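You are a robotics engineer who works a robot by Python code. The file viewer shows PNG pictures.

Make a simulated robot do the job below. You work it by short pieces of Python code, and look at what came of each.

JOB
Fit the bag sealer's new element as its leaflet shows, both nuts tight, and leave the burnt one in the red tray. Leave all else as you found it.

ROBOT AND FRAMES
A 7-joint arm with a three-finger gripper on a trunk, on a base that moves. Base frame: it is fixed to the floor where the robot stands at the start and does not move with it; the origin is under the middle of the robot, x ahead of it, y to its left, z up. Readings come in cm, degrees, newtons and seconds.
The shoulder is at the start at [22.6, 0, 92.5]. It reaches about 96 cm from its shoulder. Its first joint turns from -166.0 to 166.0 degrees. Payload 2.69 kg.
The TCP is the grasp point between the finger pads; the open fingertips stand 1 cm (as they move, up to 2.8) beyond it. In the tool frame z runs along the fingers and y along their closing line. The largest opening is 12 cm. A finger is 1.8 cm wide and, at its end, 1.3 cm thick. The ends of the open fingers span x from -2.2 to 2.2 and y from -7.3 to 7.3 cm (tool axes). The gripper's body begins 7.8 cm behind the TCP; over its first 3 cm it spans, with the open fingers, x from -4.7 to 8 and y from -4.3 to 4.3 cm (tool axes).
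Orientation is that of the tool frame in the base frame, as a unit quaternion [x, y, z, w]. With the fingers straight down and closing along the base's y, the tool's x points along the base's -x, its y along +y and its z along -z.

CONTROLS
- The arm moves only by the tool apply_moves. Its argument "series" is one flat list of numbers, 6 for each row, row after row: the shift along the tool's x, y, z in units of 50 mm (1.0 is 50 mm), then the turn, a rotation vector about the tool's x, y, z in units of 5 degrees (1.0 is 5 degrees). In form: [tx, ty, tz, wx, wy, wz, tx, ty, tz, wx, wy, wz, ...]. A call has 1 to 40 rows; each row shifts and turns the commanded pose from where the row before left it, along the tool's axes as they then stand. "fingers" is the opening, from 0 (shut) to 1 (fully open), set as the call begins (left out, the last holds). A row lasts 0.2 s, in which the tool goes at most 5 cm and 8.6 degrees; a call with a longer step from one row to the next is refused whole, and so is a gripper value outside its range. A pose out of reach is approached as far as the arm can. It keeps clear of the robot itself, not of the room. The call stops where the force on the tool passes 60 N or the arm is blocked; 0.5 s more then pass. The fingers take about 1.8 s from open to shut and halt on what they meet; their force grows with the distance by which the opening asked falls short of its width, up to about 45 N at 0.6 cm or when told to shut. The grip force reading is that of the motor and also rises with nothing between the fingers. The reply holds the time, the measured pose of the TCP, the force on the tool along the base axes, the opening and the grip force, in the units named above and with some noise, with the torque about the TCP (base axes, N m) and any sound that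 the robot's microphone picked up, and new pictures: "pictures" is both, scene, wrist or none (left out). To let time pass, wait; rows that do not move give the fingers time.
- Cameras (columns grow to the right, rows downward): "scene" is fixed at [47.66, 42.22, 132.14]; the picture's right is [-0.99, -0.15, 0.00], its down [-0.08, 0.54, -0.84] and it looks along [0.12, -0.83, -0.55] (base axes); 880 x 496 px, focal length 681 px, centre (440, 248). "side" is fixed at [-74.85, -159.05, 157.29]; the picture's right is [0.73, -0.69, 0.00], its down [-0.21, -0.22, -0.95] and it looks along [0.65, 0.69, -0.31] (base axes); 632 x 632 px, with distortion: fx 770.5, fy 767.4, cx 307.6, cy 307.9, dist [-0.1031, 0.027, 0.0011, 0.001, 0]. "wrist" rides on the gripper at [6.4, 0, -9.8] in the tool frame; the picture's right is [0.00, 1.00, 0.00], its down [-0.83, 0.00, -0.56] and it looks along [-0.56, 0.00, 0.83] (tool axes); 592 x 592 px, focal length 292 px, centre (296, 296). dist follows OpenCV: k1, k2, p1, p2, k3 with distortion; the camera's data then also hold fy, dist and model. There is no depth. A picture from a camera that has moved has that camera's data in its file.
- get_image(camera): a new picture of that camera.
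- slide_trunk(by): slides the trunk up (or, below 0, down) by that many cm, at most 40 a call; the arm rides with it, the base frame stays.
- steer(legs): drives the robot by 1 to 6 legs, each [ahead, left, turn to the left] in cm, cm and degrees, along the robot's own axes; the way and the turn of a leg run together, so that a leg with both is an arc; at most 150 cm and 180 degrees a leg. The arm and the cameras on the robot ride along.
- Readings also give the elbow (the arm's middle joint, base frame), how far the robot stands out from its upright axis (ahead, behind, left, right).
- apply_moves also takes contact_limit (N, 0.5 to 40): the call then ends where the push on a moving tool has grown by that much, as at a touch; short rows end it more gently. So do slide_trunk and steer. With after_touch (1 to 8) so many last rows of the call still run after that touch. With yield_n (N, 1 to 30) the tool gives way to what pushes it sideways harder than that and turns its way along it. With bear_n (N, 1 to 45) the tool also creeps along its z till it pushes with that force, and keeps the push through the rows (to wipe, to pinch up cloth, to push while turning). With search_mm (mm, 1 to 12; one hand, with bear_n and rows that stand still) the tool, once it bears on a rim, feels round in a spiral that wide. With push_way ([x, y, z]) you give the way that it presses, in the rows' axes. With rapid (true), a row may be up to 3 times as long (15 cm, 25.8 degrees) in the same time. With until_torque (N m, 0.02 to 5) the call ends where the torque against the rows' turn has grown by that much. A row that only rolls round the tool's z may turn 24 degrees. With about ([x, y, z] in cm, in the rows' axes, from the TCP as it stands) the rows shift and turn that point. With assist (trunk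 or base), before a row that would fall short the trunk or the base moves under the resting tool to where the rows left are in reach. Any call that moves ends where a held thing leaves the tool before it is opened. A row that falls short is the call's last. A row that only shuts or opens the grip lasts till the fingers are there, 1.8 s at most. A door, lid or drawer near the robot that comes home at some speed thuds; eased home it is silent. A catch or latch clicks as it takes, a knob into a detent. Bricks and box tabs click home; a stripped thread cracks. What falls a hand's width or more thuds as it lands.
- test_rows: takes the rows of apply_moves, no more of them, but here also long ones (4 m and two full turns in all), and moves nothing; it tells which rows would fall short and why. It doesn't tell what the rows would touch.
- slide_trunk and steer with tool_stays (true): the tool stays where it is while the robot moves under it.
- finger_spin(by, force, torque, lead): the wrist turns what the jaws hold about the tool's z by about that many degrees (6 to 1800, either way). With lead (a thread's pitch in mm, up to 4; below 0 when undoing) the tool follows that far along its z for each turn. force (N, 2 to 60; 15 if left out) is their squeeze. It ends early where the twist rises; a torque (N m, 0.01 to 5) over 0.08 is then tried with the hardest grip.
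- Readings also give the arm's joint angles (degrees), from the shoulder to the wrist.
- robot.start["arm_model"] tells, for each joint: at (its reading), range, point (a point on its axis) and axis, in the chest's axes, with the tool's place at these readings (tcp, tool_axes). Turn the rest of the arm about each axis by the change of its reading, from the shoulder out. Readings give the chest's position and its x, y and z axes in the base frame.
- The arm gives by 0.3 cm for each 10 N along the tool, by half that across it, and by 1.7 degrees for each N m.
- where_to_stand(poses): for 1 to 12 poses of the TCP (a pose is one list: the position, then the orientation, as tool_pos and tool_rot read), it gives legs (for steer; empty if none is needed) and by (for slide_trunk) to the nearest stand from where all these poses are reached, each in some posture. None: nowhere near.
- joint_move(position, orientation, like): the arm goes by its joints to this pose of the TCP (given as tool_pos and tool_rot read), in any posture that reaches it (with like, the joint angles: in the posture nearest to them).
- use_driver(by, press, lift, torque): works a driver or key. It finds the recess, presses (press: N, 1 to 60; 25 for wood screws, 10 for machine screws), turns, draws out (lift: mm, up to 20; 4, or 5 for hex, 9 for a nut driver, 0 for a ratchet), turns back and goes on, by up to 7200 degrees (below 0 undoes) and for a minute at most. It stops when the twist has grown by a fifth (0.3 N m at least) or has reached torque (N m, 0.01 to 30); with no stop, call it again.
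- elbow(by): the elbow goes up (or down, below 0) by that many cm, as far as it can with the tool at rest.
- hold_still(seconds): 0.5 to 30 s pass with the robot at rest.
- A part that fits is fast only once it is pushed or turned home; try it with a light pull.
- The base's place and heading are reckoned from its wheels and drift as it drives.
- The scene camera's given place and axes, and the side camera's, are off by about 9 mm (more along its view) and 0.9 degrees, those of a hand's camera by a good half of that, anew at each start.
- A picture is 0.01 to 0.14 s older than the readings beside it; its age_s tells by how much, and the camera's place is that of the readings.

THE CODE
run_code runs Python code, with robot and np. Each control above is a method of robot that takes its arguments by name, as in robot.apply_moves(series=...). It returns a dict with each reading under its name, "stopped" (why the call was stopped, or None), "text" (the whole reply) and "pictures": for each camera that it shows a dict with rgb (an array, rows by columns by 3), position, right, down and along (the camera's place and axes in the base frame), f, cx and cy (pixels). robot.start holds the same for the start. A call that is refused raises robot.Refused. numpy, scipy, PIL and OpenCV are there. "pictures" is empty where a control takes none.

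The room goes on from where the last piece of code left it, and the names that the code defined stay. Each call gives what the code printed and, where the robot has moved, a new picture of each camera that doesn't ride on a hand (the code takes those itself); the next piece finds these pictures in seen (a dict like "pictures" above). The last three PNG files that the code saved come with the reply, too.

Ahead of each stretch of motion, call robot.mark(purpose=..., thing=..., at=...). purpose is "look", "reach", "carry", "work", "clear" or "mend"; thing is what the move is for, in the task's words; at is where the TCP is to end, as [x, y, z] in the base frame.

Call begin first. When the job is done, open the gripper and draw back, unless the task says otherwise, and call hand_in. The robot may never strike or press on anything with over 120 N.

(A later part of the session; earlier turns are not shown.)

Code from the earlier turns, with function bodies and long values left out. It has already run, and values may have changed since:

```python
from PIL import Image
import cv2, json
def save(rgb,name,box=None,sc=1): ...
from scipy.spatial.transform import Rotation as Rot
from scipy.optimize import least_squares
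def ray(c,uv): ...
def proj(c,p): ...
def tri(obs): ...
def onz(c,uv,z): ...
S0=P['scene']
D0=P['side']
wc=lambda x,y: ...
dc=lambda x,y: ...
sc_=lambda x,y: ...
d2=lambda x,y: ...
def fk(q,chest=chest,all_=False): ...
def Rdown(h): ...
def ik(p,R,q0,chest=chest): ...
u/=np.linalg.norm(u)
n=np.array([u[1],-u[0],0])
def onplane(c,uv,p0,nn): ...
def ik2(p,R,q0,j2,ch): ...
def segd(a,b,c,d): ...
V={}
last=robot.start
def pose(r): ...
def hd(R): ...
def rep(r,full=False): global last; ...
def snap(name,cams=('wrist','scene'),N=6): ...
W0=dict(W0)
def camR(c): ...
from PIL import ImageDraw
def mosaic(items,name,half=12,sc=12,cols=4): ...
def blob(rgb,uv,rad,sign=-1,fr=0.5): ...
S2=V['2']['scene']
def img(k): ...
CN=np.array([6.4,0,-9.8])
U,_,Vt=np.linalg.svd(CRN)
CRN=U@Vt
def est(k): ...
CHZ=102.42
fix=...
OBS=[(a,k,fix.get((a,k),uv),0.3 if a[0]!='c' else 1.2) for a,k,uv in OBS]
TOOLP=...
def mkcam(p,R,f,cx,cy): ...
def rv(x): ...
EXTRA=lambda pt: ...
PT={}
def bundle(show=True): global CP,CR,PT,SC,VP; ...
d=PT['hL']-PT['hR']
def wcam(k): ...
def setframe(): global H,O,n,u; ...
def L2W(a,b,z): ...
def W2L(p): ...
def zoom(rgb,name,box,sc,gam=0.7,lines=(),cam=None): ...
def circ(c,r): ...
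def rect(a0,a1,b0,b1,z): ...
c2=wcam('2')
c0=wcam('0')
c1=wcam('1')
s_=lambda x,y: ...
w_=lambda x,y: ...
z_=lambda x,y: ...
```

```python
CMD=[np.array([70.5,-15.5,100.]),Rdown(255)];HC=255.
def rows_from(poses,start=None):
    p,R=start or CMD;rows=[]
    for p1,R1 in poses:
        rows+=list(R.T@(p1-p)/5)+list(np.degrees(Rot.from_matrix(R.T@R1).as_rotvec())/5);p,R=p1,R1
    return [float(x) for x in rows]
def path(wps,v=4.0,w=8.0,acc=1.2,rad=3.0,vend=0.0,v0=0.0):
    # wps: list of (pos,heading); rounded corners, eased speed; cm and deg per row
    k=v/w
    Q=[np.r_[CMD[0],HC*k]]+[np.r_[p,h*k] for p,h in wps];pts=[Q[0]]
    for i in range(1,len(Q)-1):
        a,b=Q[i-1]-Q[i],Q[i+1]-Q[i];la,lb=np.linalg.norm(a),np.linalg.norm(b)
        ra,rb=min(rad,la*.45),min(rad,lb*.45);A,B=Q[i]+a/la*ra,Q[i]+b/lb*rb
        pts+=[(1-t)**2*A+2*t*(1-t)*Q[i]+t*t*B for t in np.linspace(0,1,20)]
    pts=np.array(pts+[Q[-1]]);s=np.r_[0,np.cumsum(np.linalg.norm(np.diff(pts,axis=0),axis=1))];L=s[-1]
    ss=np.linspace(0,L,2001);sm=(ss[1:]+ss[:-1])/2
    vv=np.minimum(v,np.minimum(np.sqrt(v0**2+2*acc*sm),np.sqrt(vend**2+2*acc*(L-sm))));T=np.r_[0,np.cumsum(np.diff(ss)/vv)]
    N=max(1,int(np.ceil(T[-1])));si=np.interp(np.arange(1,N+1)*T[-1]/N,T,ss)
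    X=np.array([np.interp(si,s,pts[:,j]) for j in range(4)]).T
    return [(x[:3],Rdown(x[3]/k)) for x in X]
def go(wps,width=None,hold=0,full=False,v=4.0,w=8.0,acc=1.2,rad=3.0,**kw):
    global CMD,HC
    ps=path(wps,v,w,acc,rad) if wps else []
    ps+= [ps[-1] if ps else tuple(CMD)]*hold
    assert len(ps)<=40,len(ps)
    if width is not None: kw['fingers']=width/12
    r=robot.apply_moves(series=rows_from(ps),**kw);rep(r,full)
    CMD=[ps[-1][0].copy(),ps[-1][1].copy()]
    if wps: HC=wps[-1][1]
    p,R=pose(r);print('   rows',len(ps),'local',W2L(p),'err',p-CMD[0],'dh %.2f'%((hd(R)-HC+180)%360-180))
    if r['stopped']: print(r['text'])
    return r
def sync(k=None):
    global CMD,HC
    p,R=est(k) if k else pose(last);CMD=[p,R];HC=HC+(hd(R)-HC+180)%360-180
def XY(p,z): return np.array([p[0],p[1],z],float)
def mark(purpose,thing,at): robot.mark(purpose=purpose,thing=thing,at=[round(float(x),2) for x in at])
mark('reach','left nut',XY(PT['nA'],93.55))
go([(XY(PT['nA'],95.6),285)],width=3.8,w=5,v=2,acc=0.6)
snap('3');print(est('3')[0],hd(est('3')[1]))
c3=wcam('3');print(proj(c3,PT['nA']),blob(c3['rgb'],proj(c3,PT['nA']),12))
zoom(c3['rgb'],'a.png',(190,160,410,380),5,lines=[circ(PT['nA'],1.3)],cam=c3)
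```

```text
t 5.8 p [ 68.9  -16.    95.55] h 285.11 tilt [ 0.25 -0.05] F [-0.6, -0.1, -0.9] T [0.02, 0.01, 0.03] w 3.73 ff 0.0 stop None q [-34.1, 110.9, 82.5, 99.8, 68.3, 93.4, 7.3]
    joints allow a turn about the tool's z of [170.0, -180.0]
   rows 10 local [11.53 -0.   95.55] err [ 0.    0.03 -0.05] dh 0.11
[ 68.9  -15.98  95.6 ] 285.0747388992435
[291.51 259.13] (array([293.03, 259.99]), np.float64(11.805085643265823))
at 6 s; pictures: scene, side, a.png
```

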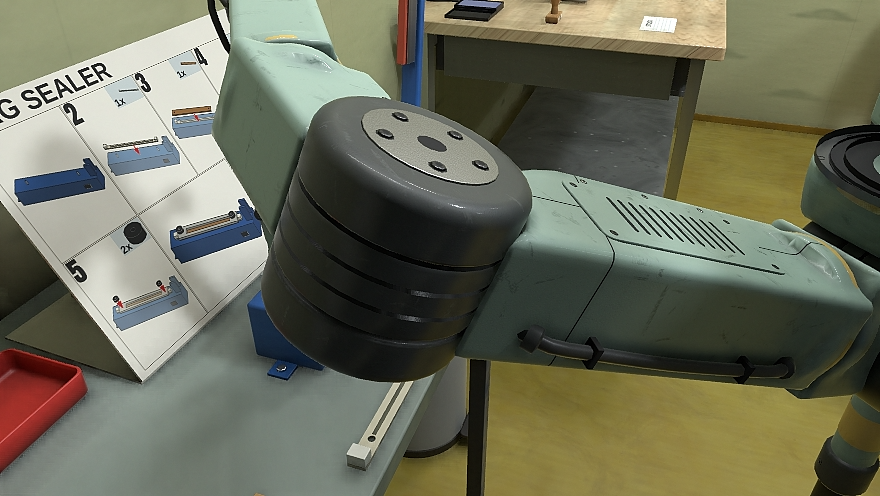

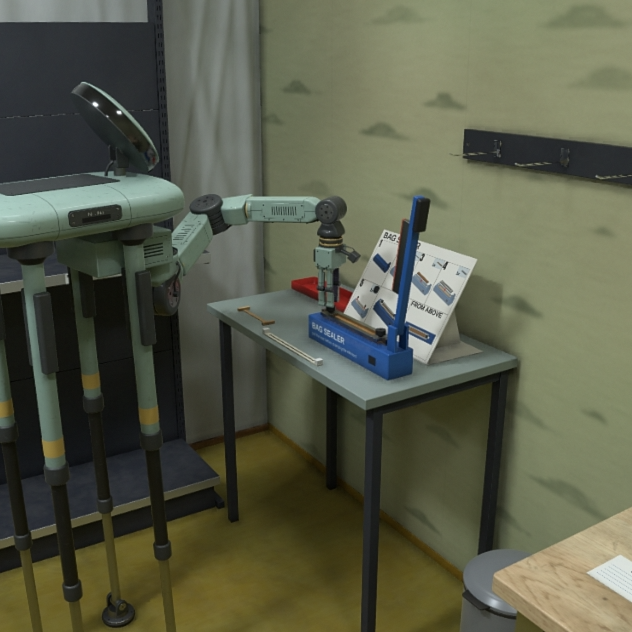

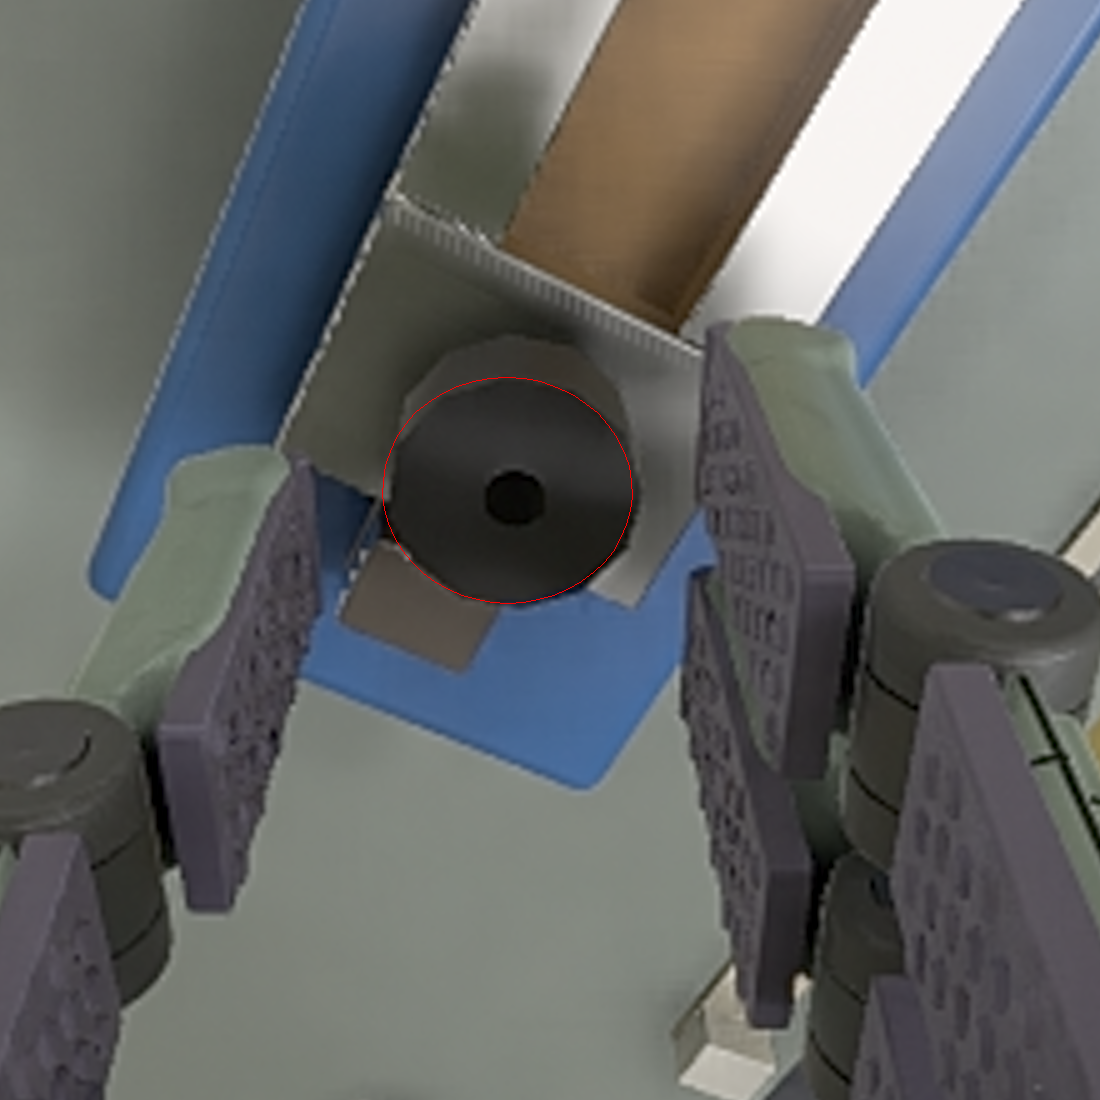

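```python
OBS.append(('nA','3',(293.03,259.99),0.3))
t_=lambda x,y:(190+x/5,160+y/5)
OBS+=[('ff','3',t_(635,608),0.5),('ff','2',w_(870,612),0.5),('ff','S',s_(700,632),0.5),('bf','3',t_(464,675),0.5),('bf','2',w_(660,857),0.5),('bf','S',s_(443,700),0.5),('bb','3',t_(337,620),0.5),('bb','2',w_(420,868),0.5),('bb','S',s_(263,668),0.5)]
EXTRA=lambda pt:[(pt['nA'][2]-pt['nB'][2])/0.03,(pt['hL'][2]-pt['hR'][2])/0.01,(np.linalg.norm(pt['nA']-pt['nB'])-23)/0.02,(np.linalg.norm(pt['hL']-pt['hR'])-23)/0.02]
bundle();setframe()
ct=mkcam(CP,CR,291.9,296,296)
for x,uv in [(.85,(307,460)),(-.85,(322,610)),(2.15,(708,327)),(.45,(697,500)),(-.45,(690,570)),(-2.15,(680,705))]:
    print(onplane(ct,t_(*uv),np.array([x,0,0]),np.array([1,0,0])))
p,R=VP['3'];print('nut in tool',R.T@(PT['nA']-p))
```

```text
chi2 21.14919079530614 dof 46
wrist [ 0.5   0.2  -0.42 -0.15  0.16 -0.14] [0.04 0.05 0.05 0.13 0.11 0.14]
scene [-0.08 -1.8  -0.61 -0.26  0.34 -1.09] [0.41 0.36 0.58 0.48 0.32 0.28]
bb [ 70.37 -13.02  90.37] [0.04 0.06 0.09]
bf [ 68.65 -12.69  90.45] [0.04 0.06 0.08]
cB [ 73.78 -11.59  88.71] [0.09 0.11 0.15]
cF [ 66.09 -10.06  88.75] [0.08 0.08 0.11]
ff [ 66.84 -14.11  90.31] [0.04 0.05 0.09]
hL [59.03 -1.69 82.19] [0.06 0.05 0.07]
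hR [ 54.4  -24.22  82.19] [0.06 0.04 0.07]
lf [83.51 -5.69 82.36] [0.07 0.09 0.11]
nA [ 68.86 -16.04  92.09] [0.03 0.05 0.07]
nB [ 64.2  -38.56  92.08] [0.11 0.05 0.08]
tool res [ 0.7  0.3 -0.2 -0.1 -0.3  0.7  0.5 -0.8 -0.1  0.8  0.5 -0.2]
  view 0 [ 0.   -0.01  0.03 -0.02 -0.04 -0.01]
  view 1 [-0.02  0.   -0.02  0.02  0.05  0.  ]
  view 2 [-0.02  0.01 -0.01 -0.    0.01  0.01]
  view 3 [ 0.04 -0.    0.    0.01 -0.01 -0.01]
[ 0.85 -1.91  2.73]
[-0.85 -1.9   2.74]
[2.15 1.89 2.83]
[0.45 1.89 2.67]
[-0.45  1.89  2.88]
[-2.15  1.89  2.9 ]
nut in tool [0.04 0.1  3.51]
at 6 s; pictures: none, as the robot has not moved
```

```python
go([(XY(PT['nA']+[0,-0.02,0],93.62),285)],v=1.5,acc=0.5)
mark('work','left nut',XY(PT['nA'],94.2))
r=rep(robot.finger_spin(by=-1800,force=15,torque=1.0,lead=-1.0),True)
print(hd(pose(r)[1]))
snap('4');print(est('4')[0],hd(est('4')[1]))
c=wcam('4')
zoom(c['rgb'],'a.png',(190,160,410,380),5,lines=[circ(PT['nA'],1.3)],cam=c)
```

```text
t 6.9 p [ 68.86 -16.21  93.6 ] h 285.11 tilt [ 0.25 -0.05] F [-0.4, 0.2, -0.3] T [-0.03, -0.01, -0.02] w 3.73 ff 0.0 stop None q [-34.1, 109.6, 84.1, 101.2, 69.8, 91.7, 6.6]
    joints allow a turn about the tool's z of [170.0, -180.0]
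   rows 4 local [11.33  0.03 93.6 ] err [-0.   -0.15 -0.02] dh 0.11
time_s: 65.3
tool_pos: [68.84, -16.21, 94.52]
tool_rot: [0.734, 0.679, 0.0, -0.004]
force: [0.3, -0.5, -0.8]
torque: [-0.02, -0.01, 0.0]
grip_width: 2.59
finger_force: 45.1
joint angles: [-34.3, 120.1, 91.7, 100.4, 60.5, 83.8, -149.4]
elbow: [50.55, 14.66, 120.69]
trunk travel left (down, up): [-60.2, 1.1]
robot x, y, heading: [0.13, 0.17, -0.1]
stands out: [73.8, 30.6, 30.6, 30.6]
chest position: [12.65, 0.06, 102.61]
chest axes: [[1.0, 0.0, 0.0], [0.0, 1.0, 0.0], [0.0, 0.0, 1.0]]
fingers rolled: -1600.0
strokes: 10
stopped: it has come off its thread and is still held
85.54094314765618
[ 68.8  -16.14  94.48] 85.59154186917587
at 65 s; pictures: scene, side, a.png
```

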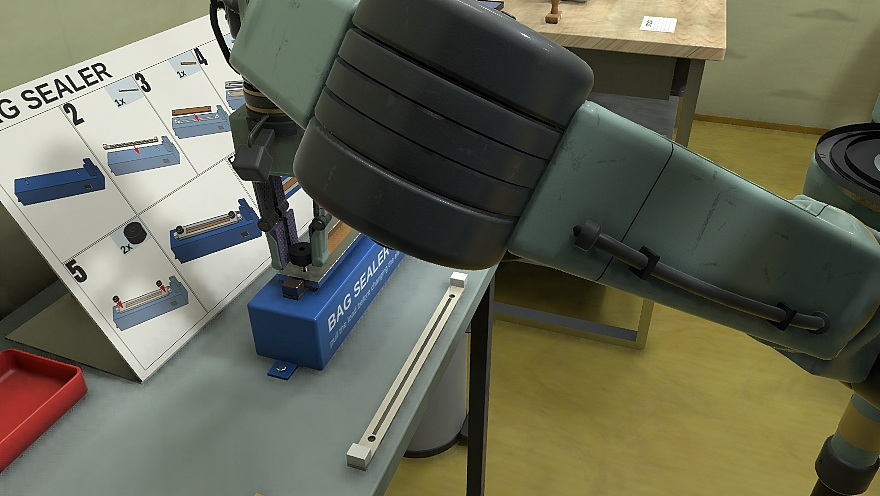

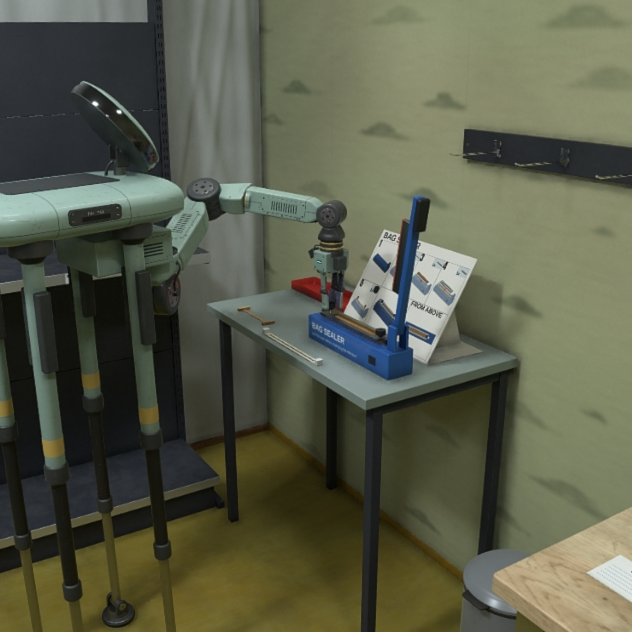

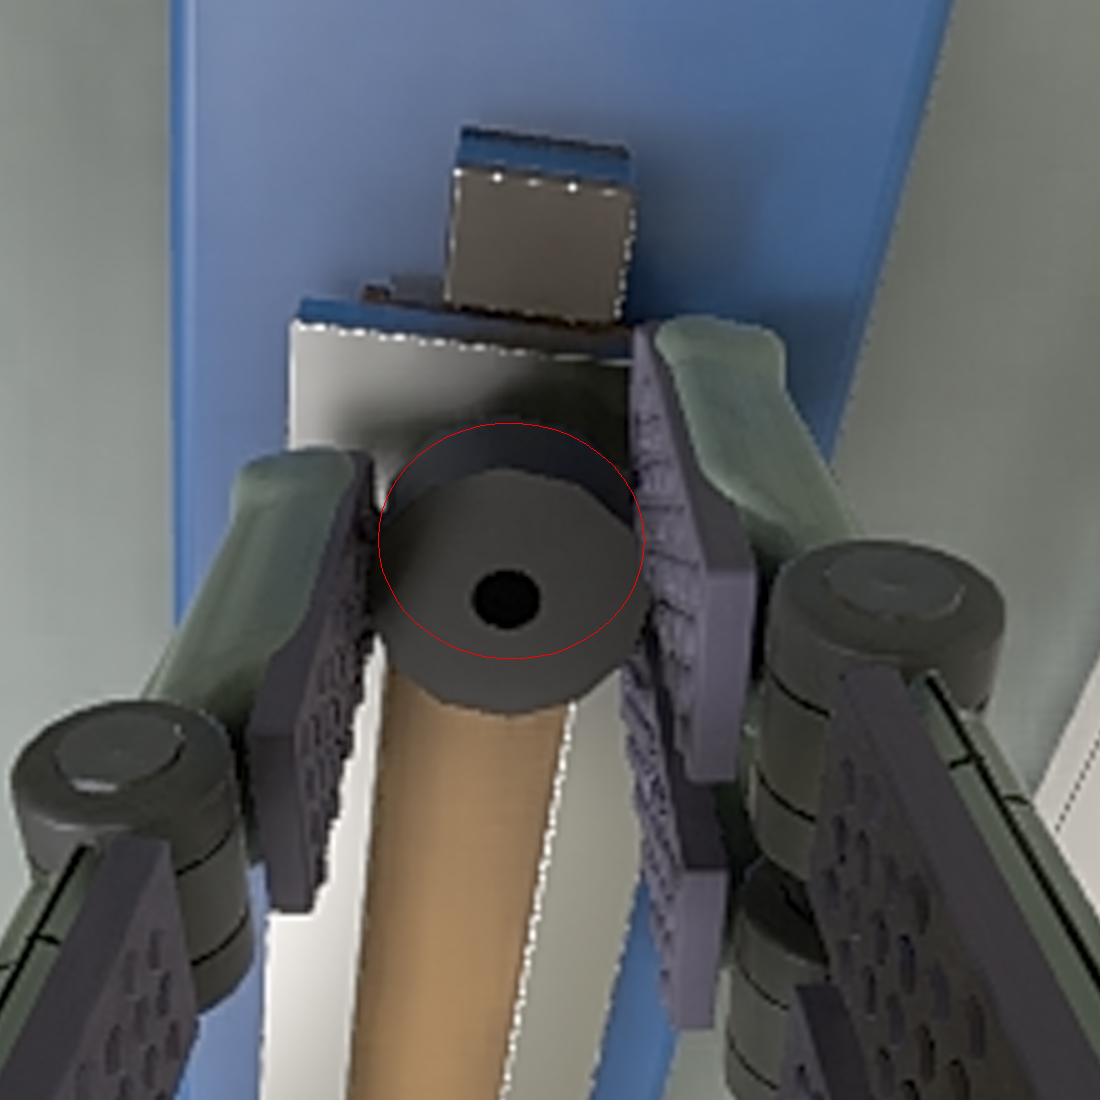

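```python
c=wcam('4')
print(proj(c,PT['nB']))
OBS+=[('ff','4',t_(290,322),0.6),('bf','4',t_(453,170),0.6),('bb','4',t_(636,192),0.6)]
bundle();setframe()
c=wcam('4')
uv,dia=blob(c['rgb'],t_(506,600),13);print(uv,dia)
us,_=blob(V['4']['scene']['rgb'],(301.5,249),4.5);print(us)
pn,e=tri([(c,uv),(SC,us)]);p,R=VP['4'];print(pn,e,R.T@(pn-p))
save(c['rgb'],'a.png',None,2)
zoom(V['4']['scene']['rgb'],'b.png',(260,220,350,310),12)
zoom(V['3']['scene']['rgb'],'c.png',(370,0,460,110),10)
```

```text
[261.67 489.51]
chi2 26.428968373469292 dof 52
wrist [ 0.54  0.24 -0.44 -0.14  0.16  0.01] [0.03 0.04 0.05 0.13 0.11 0.12]
scene [ 0.06 -1.76 -0.62 -0.3   0.34 -1.27] [0.4  0.36 0.58 0.47 0.32 0.27]
bb [ 70.34 -13.1   90.44] [0.03 0.03 0.07]
bf [ 68.62 -12.75  90.5 ] [0.03 0.03 0.07]
cB [ 73.75 -11.66  88.75] [0.09 0.1  0.15]
cF [ 66.07 -10.12  88.8 ] [0.08 0.08 0.11]
ff [ 66.81 -14.16  90.36] [0.03 0.03 0.07]
hL [59.04 -1.72 82.23] [0.05 0.04 0.07]
hR [ 54.35 -24.23  82.23] [0.06 0.04 0.07]
lf [83.49 -5.8  82.41] [0.07 0.07 0.1 ]
nA [ 68.83 -16.1   92.13] [0.03 0.03 0.07]
nB [ 64.12 -38.6   92.12] [0.1  0.04 0.07]
tool res [ 0.8  0.9 -0.1  0.3 -1.   0.9 -0.1 -0.7 -0.6  1.   0.1 -0.2]
  view 0 [-0.   -0.02  0.03 -0.02 -0.05 -0.01]
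  view 1 [-0.02 -0.   -0.02  0.01  0.04  0.  ]
  view 2 [-0.02 -0.   -0.   -0.01  0.01  0.01]
  view 3 [ 0.01 -0.01  0.    0.01 -0.   -0.  ]
  view 4 [ 0.03  0.03 -0.01  0.01 -0.01 -0.  ]
[291.37 279.89] 12.843835039222105
[301.67 248.95]
[ 68.87 -16.01  93.1 ] [0.02, 0.02] [0.1  0.04 1.37]
at 65 s; pictures: a.png, b.png, c.png
```

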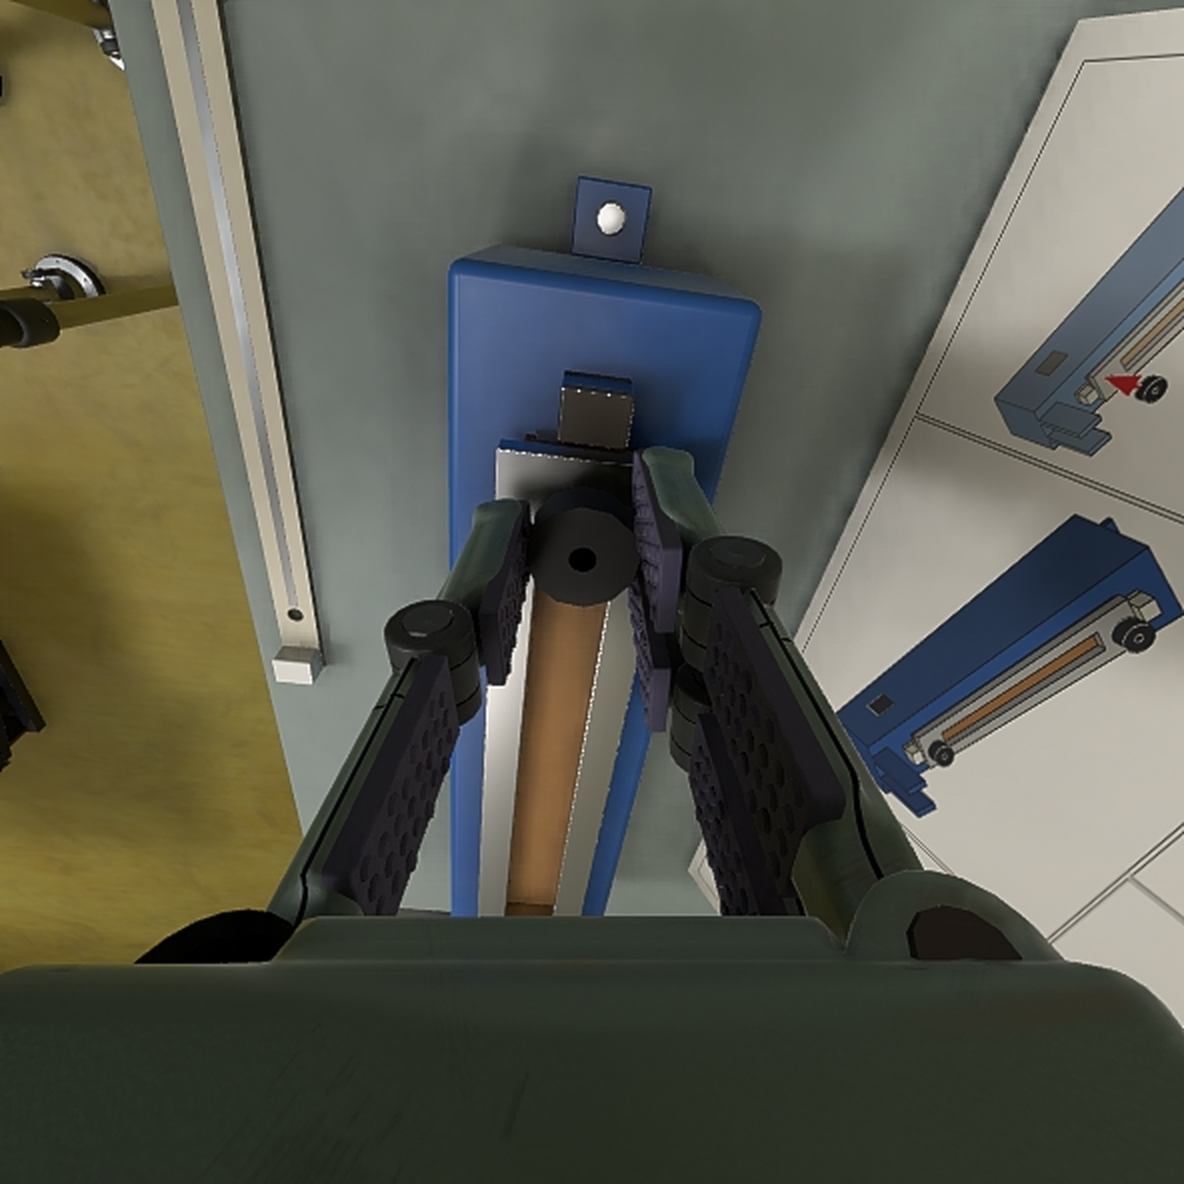

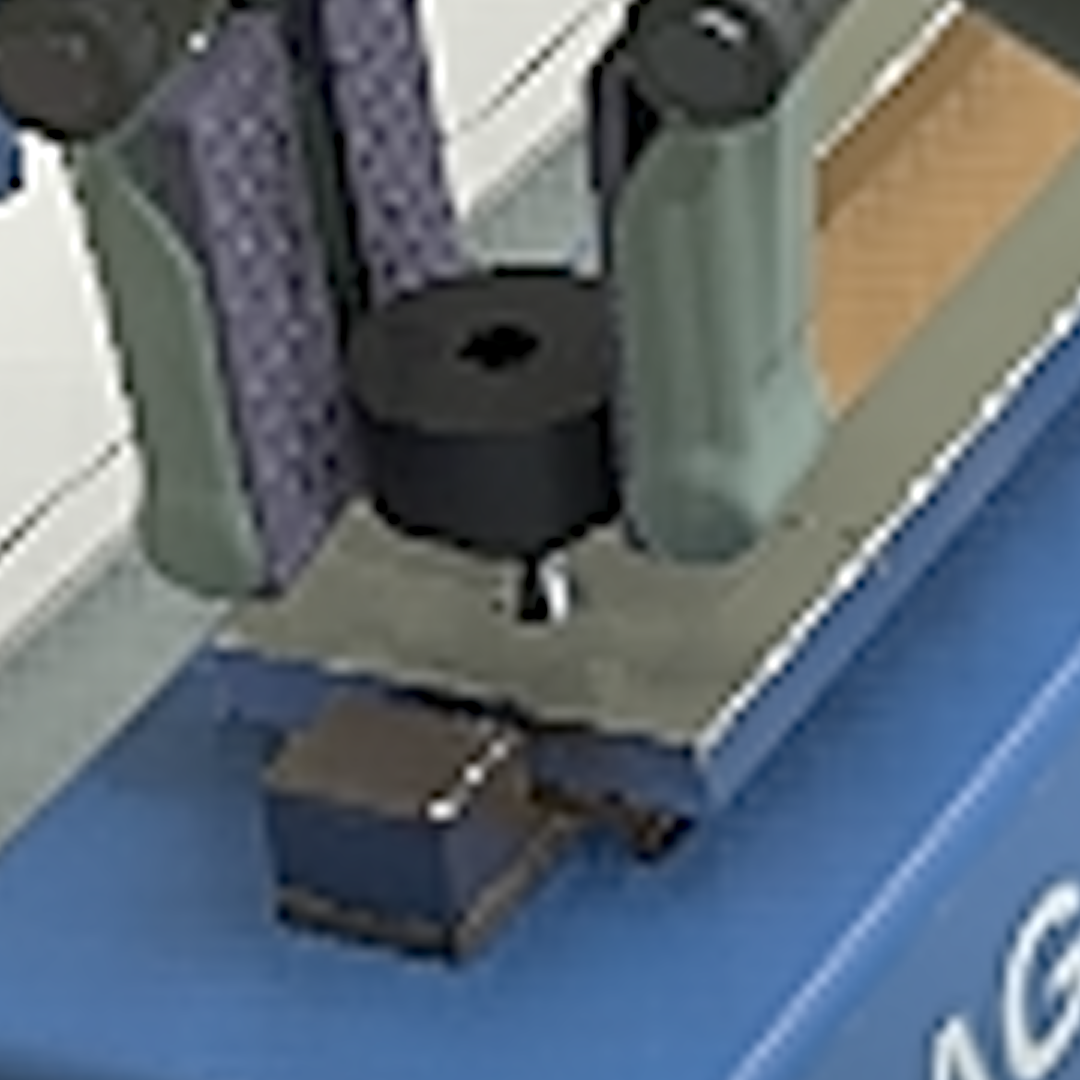

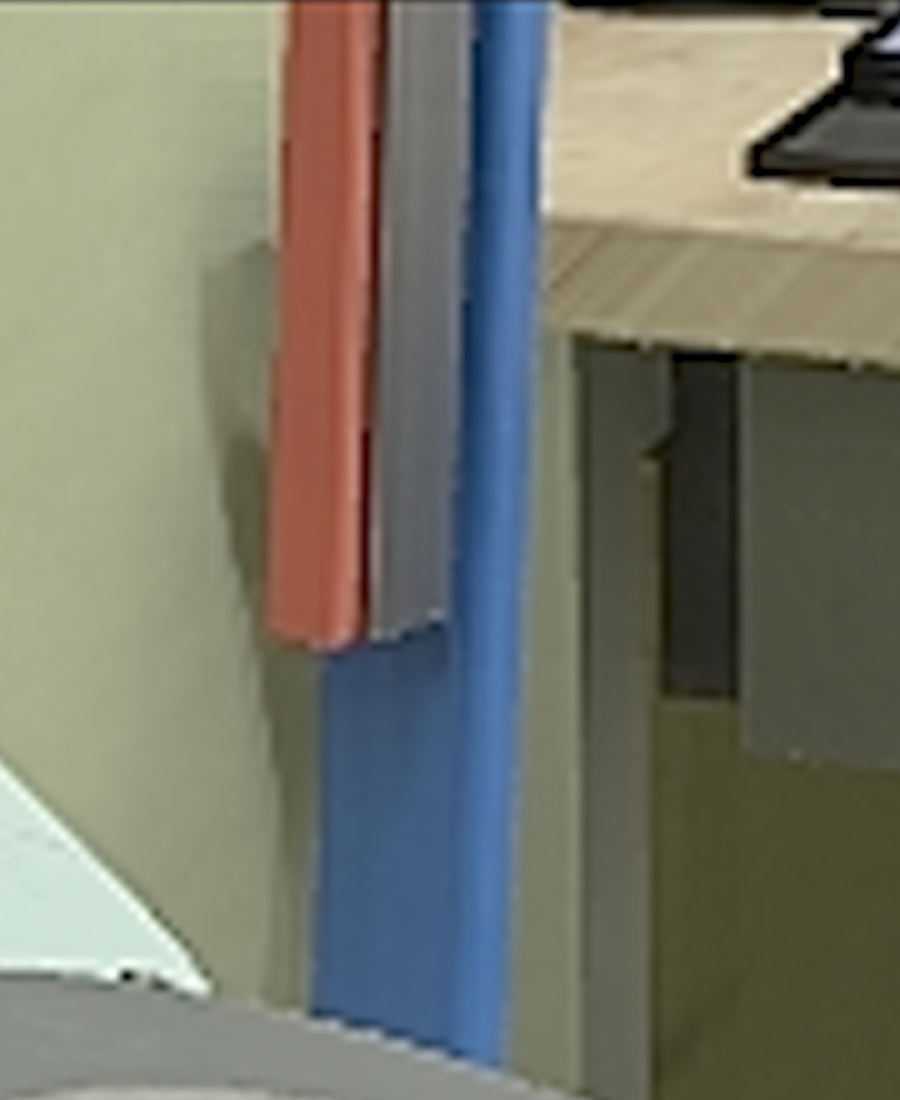

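```python
HC=445;sync('4')
PA=L2W(22.5,-5.5,85.1)
mark('carry','left nut',PA)
go([(XY(CMD[0],97.5),445),(XY(PA,97.5),440),(XY(PA,85.6),H+360)],v=3.5,acc=1.0,rad=4)
r=go([(XY(PA,84.85),H+360)],v=0.15,acc=1,contact_limit=3)
snap('5');print(est('5')[0])
c=wcam('5');print(blob(c['rgb'],t_(506,600),13))
save(c['rgb'],'a.png',None,2)
```

```text
t 67.8 p [65.66 -4.25 85.63] h 78.23 tilt [-0.22  0.27] F [0.2, 0.2, -0.9] T [0.0, -0.02, 0.01] w 2.59 ff 45.2 stop None q [-53.5, 102.8, 87.7, 116.3, 77.3, 86.5, -140.9]
    joints allow a turn about the tool's z of [310.0, -30.0]
   rows 11 local [22.44 -5.53 85.63] err [-0.04 -0.05  0.03] dh 0.05
t 69.5 p [65.7  -4.09 85.07] h 78.23 tilt [-0.14  0.18] F [-0.2, -0.4, 0.5] T [-0.03, -0.01, 0.04] w 2.59 ff 44.6 stop stopped in row 6: the force on the tool changed by as much as was asked; the commanded pose now lies on the row's line, as far along as the tool got q [-53.6, 102.6, 88.2, 116.6, 77.8, 86.1, -141.0]
    joints allow a turn about the tool's z of [310.0, -30.0]
    stopped in row 6 the force on the tool changed by as much as was asked; the commanded pose now lies on the row's line, as far along as the tool got
   rows 6 local [22.61 -5.52 85.07] err [0.   0.11 0.22] dh 0.05
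time_s: 69.5
tool_pos: [65.7, -4.09, 85.07]
tool_rot: [0.776, 0.631, 0.0, -0.002]
force: [-0.2, -0.4, 0.5]
torque: [-0.03, -0.01, 0.04]
grip_width: 2.59
finger_force: 44.6
joint angles: [-53.6, 102.6, 88.2, 116.6, 77.8, 86.1, -141.0]
elbow: [46.33, 26.25, 110.62]
joints allow a turn about the tool's z of: [310.0, -30.0]
trunk travel left (down, up): [-60.2, 1.1]
robot x, y, heading: [0.13, 0.17, -0.1]
stands out: [70.7, 30.6, 33.1, 30.6]
chest position: [12.65, 0.06, 102.59]
chest axes: [[1.0, 0.0, 0.0001], [0.0, 1.0, 0.0], [-0.0001, 0.0, 1.0]]
stopped in row 6: the force on the tool changed by as much as was asked; the commanded pose now lies on the row's line, as far along as the tool got
[65.67 -4.15 85.14]
(array([291.37, 279.87]), np.float64(12.829111642078194))
at 70 s; pictures: scene, side, a.png
```

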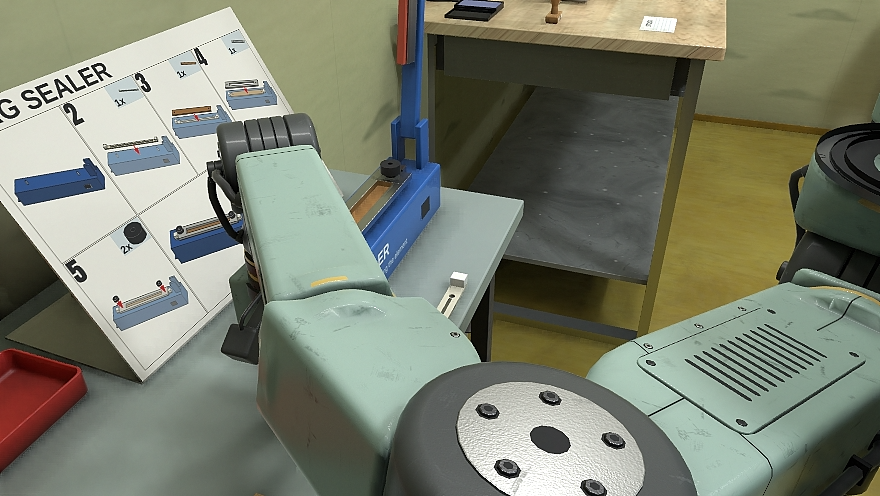

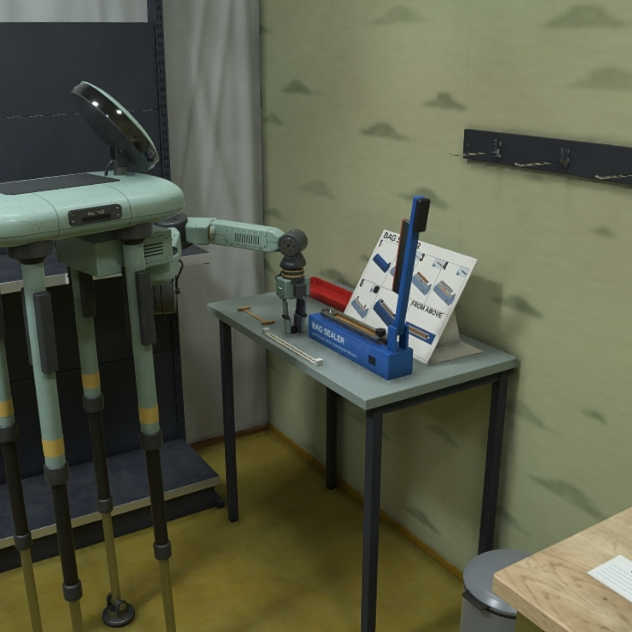

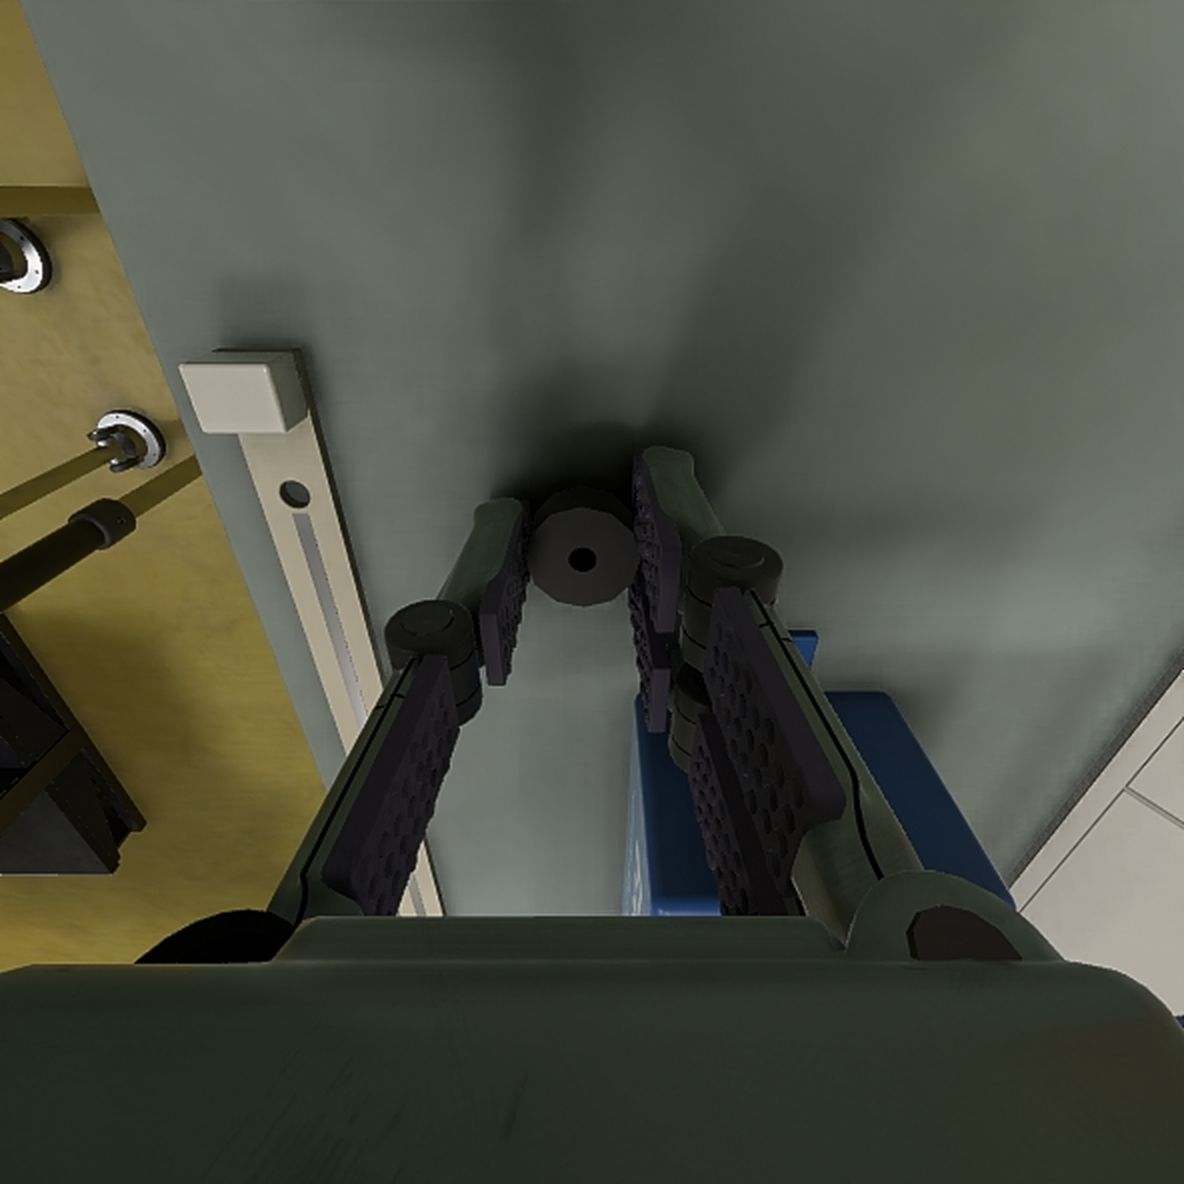

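```python
S5=V['5']['scene']['rgb']
new=[('nB','S',tuple(blob(S5,proj(SC,PT['nB']),4)[0]),0.3),('hR','S',tuple(blob(S5,proj(SC,PT['hR']),4.5)[0]),0.4),('hL','5',(147.3,246.9),0.4),('hR','4',(147.6,307.4),0.4)]
print(new,proj(SC,PT['nB']),proj(SC,PT['hR']))
mosaic([(o[0]+o[1],S5 if o[1]=='S' else img(o[1]),o[2]) for o in new],'a.png')
OBS+=new;bundle();setframe();print(H)
Dm=np.mean([robot.get_image(camera='side')['pictures']['side']['rgb'].astype(float) for i in range(6)],0)
zoom(Dm,'b.png',(350,185,450,385),6)
zoom(S5,'c.png',(360,0,460,210),6)
```

```text
[('nB', 'S', (np.float64(390.10227214624433), np.float64(163.71925067341274)), 0.3), ('hR', 'S', (np.float64(450.78363595404113), np.float64(297.52665575090595)), 0.4), ('hL', '5', (147.3, 246.9), 0.4), ('hR', '4', (147.6, 307.4), 0.4)] [388.41 164.15] [449.34 296.8 ]
chi2 33.94406729636224 dof 60
wrist [ 0.54  0.23 -0.44 -0.17  0.18  0.02] [0.03 0.03 0.05 0.08 0.09 0.11]
scene [-0.38 -1.93 -0.91 -0.38  0.07 -0.94] [0.24 0.12 0.26 0.16 0.19 0.16]
bb [ 70.35 -13.09  90.42] [0.03 0.03 0.07]
bf [ 68.63 -12.74  90.48] [0.03 0.03 0.07]
cB [ 73.76 -11.65  88.73] [0.09 0.1  0.14]
cF [ 66.07 -10.1   88.78] [0.07 0.08 0.11]
ff [ 66.81 -14.15  90.34] [0.03 0.03 0.07]
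hL [59.04 -1.72 82.21] [0.04 0.03 0.06]
hR [ 54.33 -24.23  82.21] [0.04 0.03 0.06]
lf [83.51 -5.79 82.39] [0.06 0.06 0.09]
nA [ 68.84 -16.09  92.11] [0.02 0.03 0.06]
nB [ 64.07 -38.59  92.12] [0.07 0.03 0.06]
tool res [ 0.8  1.  -0.   0.4 -1.   0.9 -0.1 -0.7 -0.6  0.9  0.1 -0.2]
  view 0 [-0.01 -0.01  0.03 -0.02 -0.04 -0.01]
  view 1 [-0.03 -0.   -0.02  0.02  0.05 -0.01]
  view 2 [-0.01  0.   -0.01 -0.01  0.01  0.  ]
  view 3 [ 0.02 -0.    0.    0.01 -0.   -0.  ]
  view 4 [ 0.04  0.04 -0.01 -0.   -0.01  0.01]
  view 5 [-0.   -0.02  0.01 -0.    0.01  0.01]
78.04601256735413
at 70 s; pictures: a.png, b.png, c.png
```

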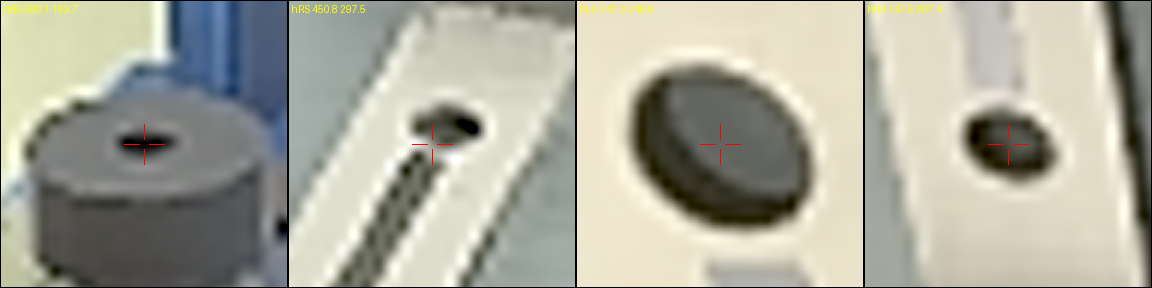

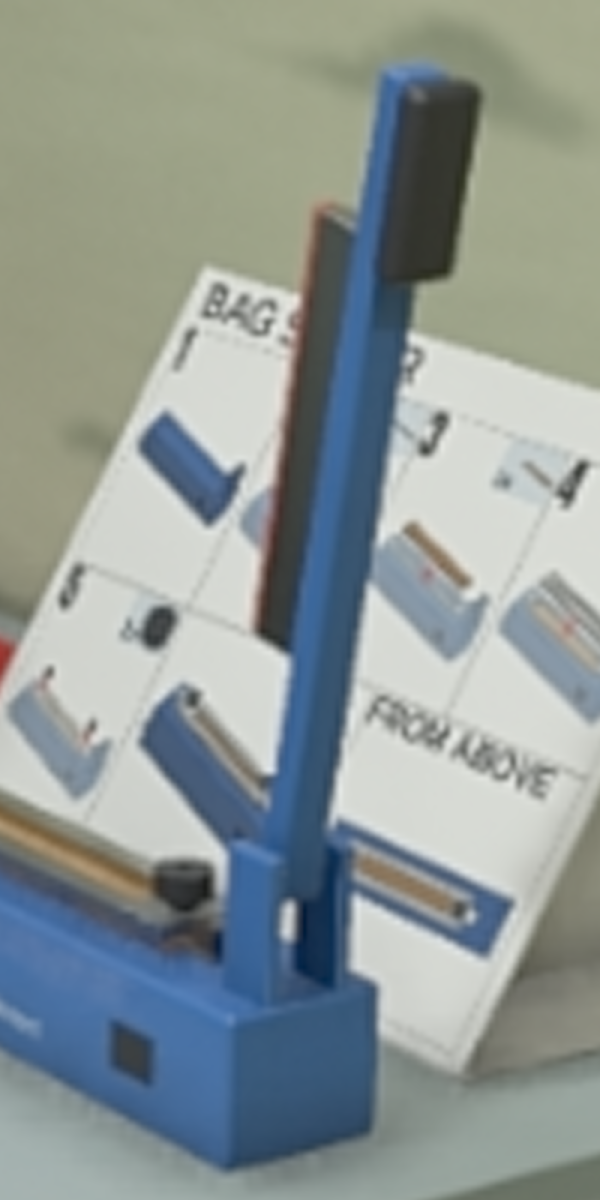

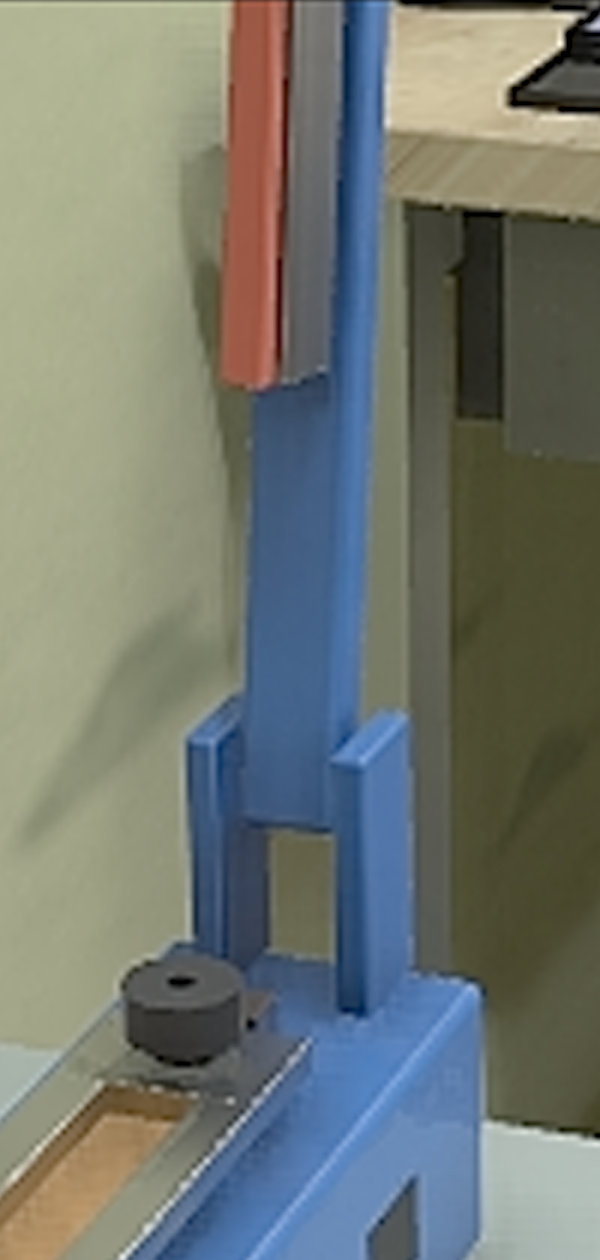

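```python
OBS=[o for o in OBS if o[:2]!=('hR','S')]+[('hR','S',(452.0,296.0),0.3)]
OBS=[o for o in OBS if o[:2]!=('hL','5')]+[('hL','5',(147.4,247.1),0.3)]
bundle();setframe();print(H)
# side camera: shift so that the right nut fits
off=np.array([350+184/6,185+868/6])-proj(D0,PT['nB']);print(off,np.array(dc(521,506))-proj(D0,PT['nA']))
dd=lambda x,y:tuple(np.array([350+x/6,185+y/6])-off);ss=lambda x,y:(360+x/6,y/6)
for nm,a,b in [('pad bottom front',(252,630),(268,388)),('cheek top front',(230,842),(360,765)),('sealer corner',(228,1020),(479,988))]:
    p,e=tri([(D0,dd(*a)),(SC,ss(*b))]);print(nm,W2L(p),e)
print(W2L(onplane(SC,ss(244,386),O,n)),W2L(onplane(SC,ss(254,0),O,n)),W2L(onplane(D0,dd(311,203),O-0.45*n,n)))
for a,b in [(-17.3,(221,384)),(-17.3,(268,388)),(-17.9,(283,383)),(-20.8,(254,392)),(-20.8,(345,392))]: print(W2L(onplane(SC,ss(*b),L2W(a,0,0),u)))
# gripper outline from the start picture
p0,R0=VP['0'];g=lambda x,y:(380+x/4,y/4)
for nm,uv,y in [('body BL',(587,420),4.3),('body BR',(812,432),4.3),('body TR',(832,205),4.3),('collar',(863,200),0),('cam out',(1082,258),0),('cam low',(1018,335),1.2),('cam in',(943,277),1.2),('cable',(1020,165),0),('fing L',(572,835),7),('fing R',(764,845),7),('ring',(865,60),0)]:
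    print(nm,R0.T@(onplane(SC,g(*uv),p0+R0[:,1]*y,R0[:,1])-p0))
```

```text
chi2 36.07672746518155 dof 60
wrist [ 0.54  0.24 -0.44 -0.14  0.18  0.02] [0.03 0.03 0.05 0.08 0.09 0.11]
scene [-0.73 -2.16 -1.24 -0.4  -0.31 -0.79] [0.23 0.11 0.24 0.15 0.18 0.16]
bb [ 70.34 -13.09  90.4 ] [0.03 0.03 0.07]
bf [ 68.62 -12.74  90.46] [0.03 0.03 0.07]
cB [ 73.75 -11.66  88.73] [0.09 0.1  0.14]
cF [ 66.07 -10.1   88.76] [0.07 0.08 0.11]
ff [ 66.8  -14.15  90.32] [0.03 0.03 0.07]
hL [59.05 -1.72 82.24] [0.04 0.03 0.06]
hR [ 54.32 -24.23  82.24] [0.04 0.03 0.06]
lf [83.5  -5.82 82.43] [0.06 0.06 0.09]
nA [ 68.83 -16.08  92.08] [0.02 0.03 0.06]
nB [ 64.14 -38.6   92.07] [0.07 0.03 0.06]
tool res [ 0.8  0.9 -0.1  0.3 -1.1  0.9 -0.1 -0.7 -0.7  1.   0.1 -0.2]
  view 0 [ 0.   -0.01  0.02 -0.02 -0.02  0.  ]
  view 1 [-0.03  0.01 -0.03  0.03  0.04 -0.  ]
  view 2 [-0.02 -0.01  0.01 -0.01  0.03 -0.03]
  view 3 [ 0.02 -0.01 -0.    0.01 -0.   -0.  ]
  view 4 [ 0.03  0.05 -0.01 -0.01  0.01  0.01]
  view 5 [-0.01 -0.02  0.01 -0.    0.01  0.01]
78.22876736564119
[ 0.49 -1.75] [ 0.02 -1.18]
pad bottom front [-16.18  -0.54 103.79] [0.06, 0.06]
cheek top front [-17.1   -2.04  95.21] [0.09, 0.09]
sealer corner [-19.79  -3.89  88.76] [0.04, 0.04]
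[-16.24  -0.   103.71] [-17.49   0.   111.25] [-18.92  -0.45 121.89]
[-17.3    0.98 103.33]
[-17.3   -0.1  103.35]
[-17.9   -0.21 103.29]
[-20.8    1.68 102.01]
[-20.8   -0.49 102.23]
body BL [-2.54  4.3  -8.54]
body BR [ 2.63  4.3  -8.49]
body TR [  2.49   4.3  -13.74]
collar [  3.55   0.   -12.61]
cam out [  8.76   0.   -11.42]
cam low [ 7.38  1.2  -9.92]
cam in [  5.48   1.2  -11.23]
cable [  7.02   0.   -13.55]
fing L [-2.21  7.    1.  ]
fing R [2.4  7.   0.96]
ring [  3.21   0.   -15.81]
at 70 s; pictures: none, as the robot has not moved
```

```python
zoom(Dm,'a.png',(255,225,335,340),10)
zoom(D0['rgb'],'b.png',(245,220,325,325),10)
zoom(V['1']['scene']['rgb'],'c.png',(380,0,700,200),4)
```

```text
at 70 s; pictures: a.png, b.png, c.png
```

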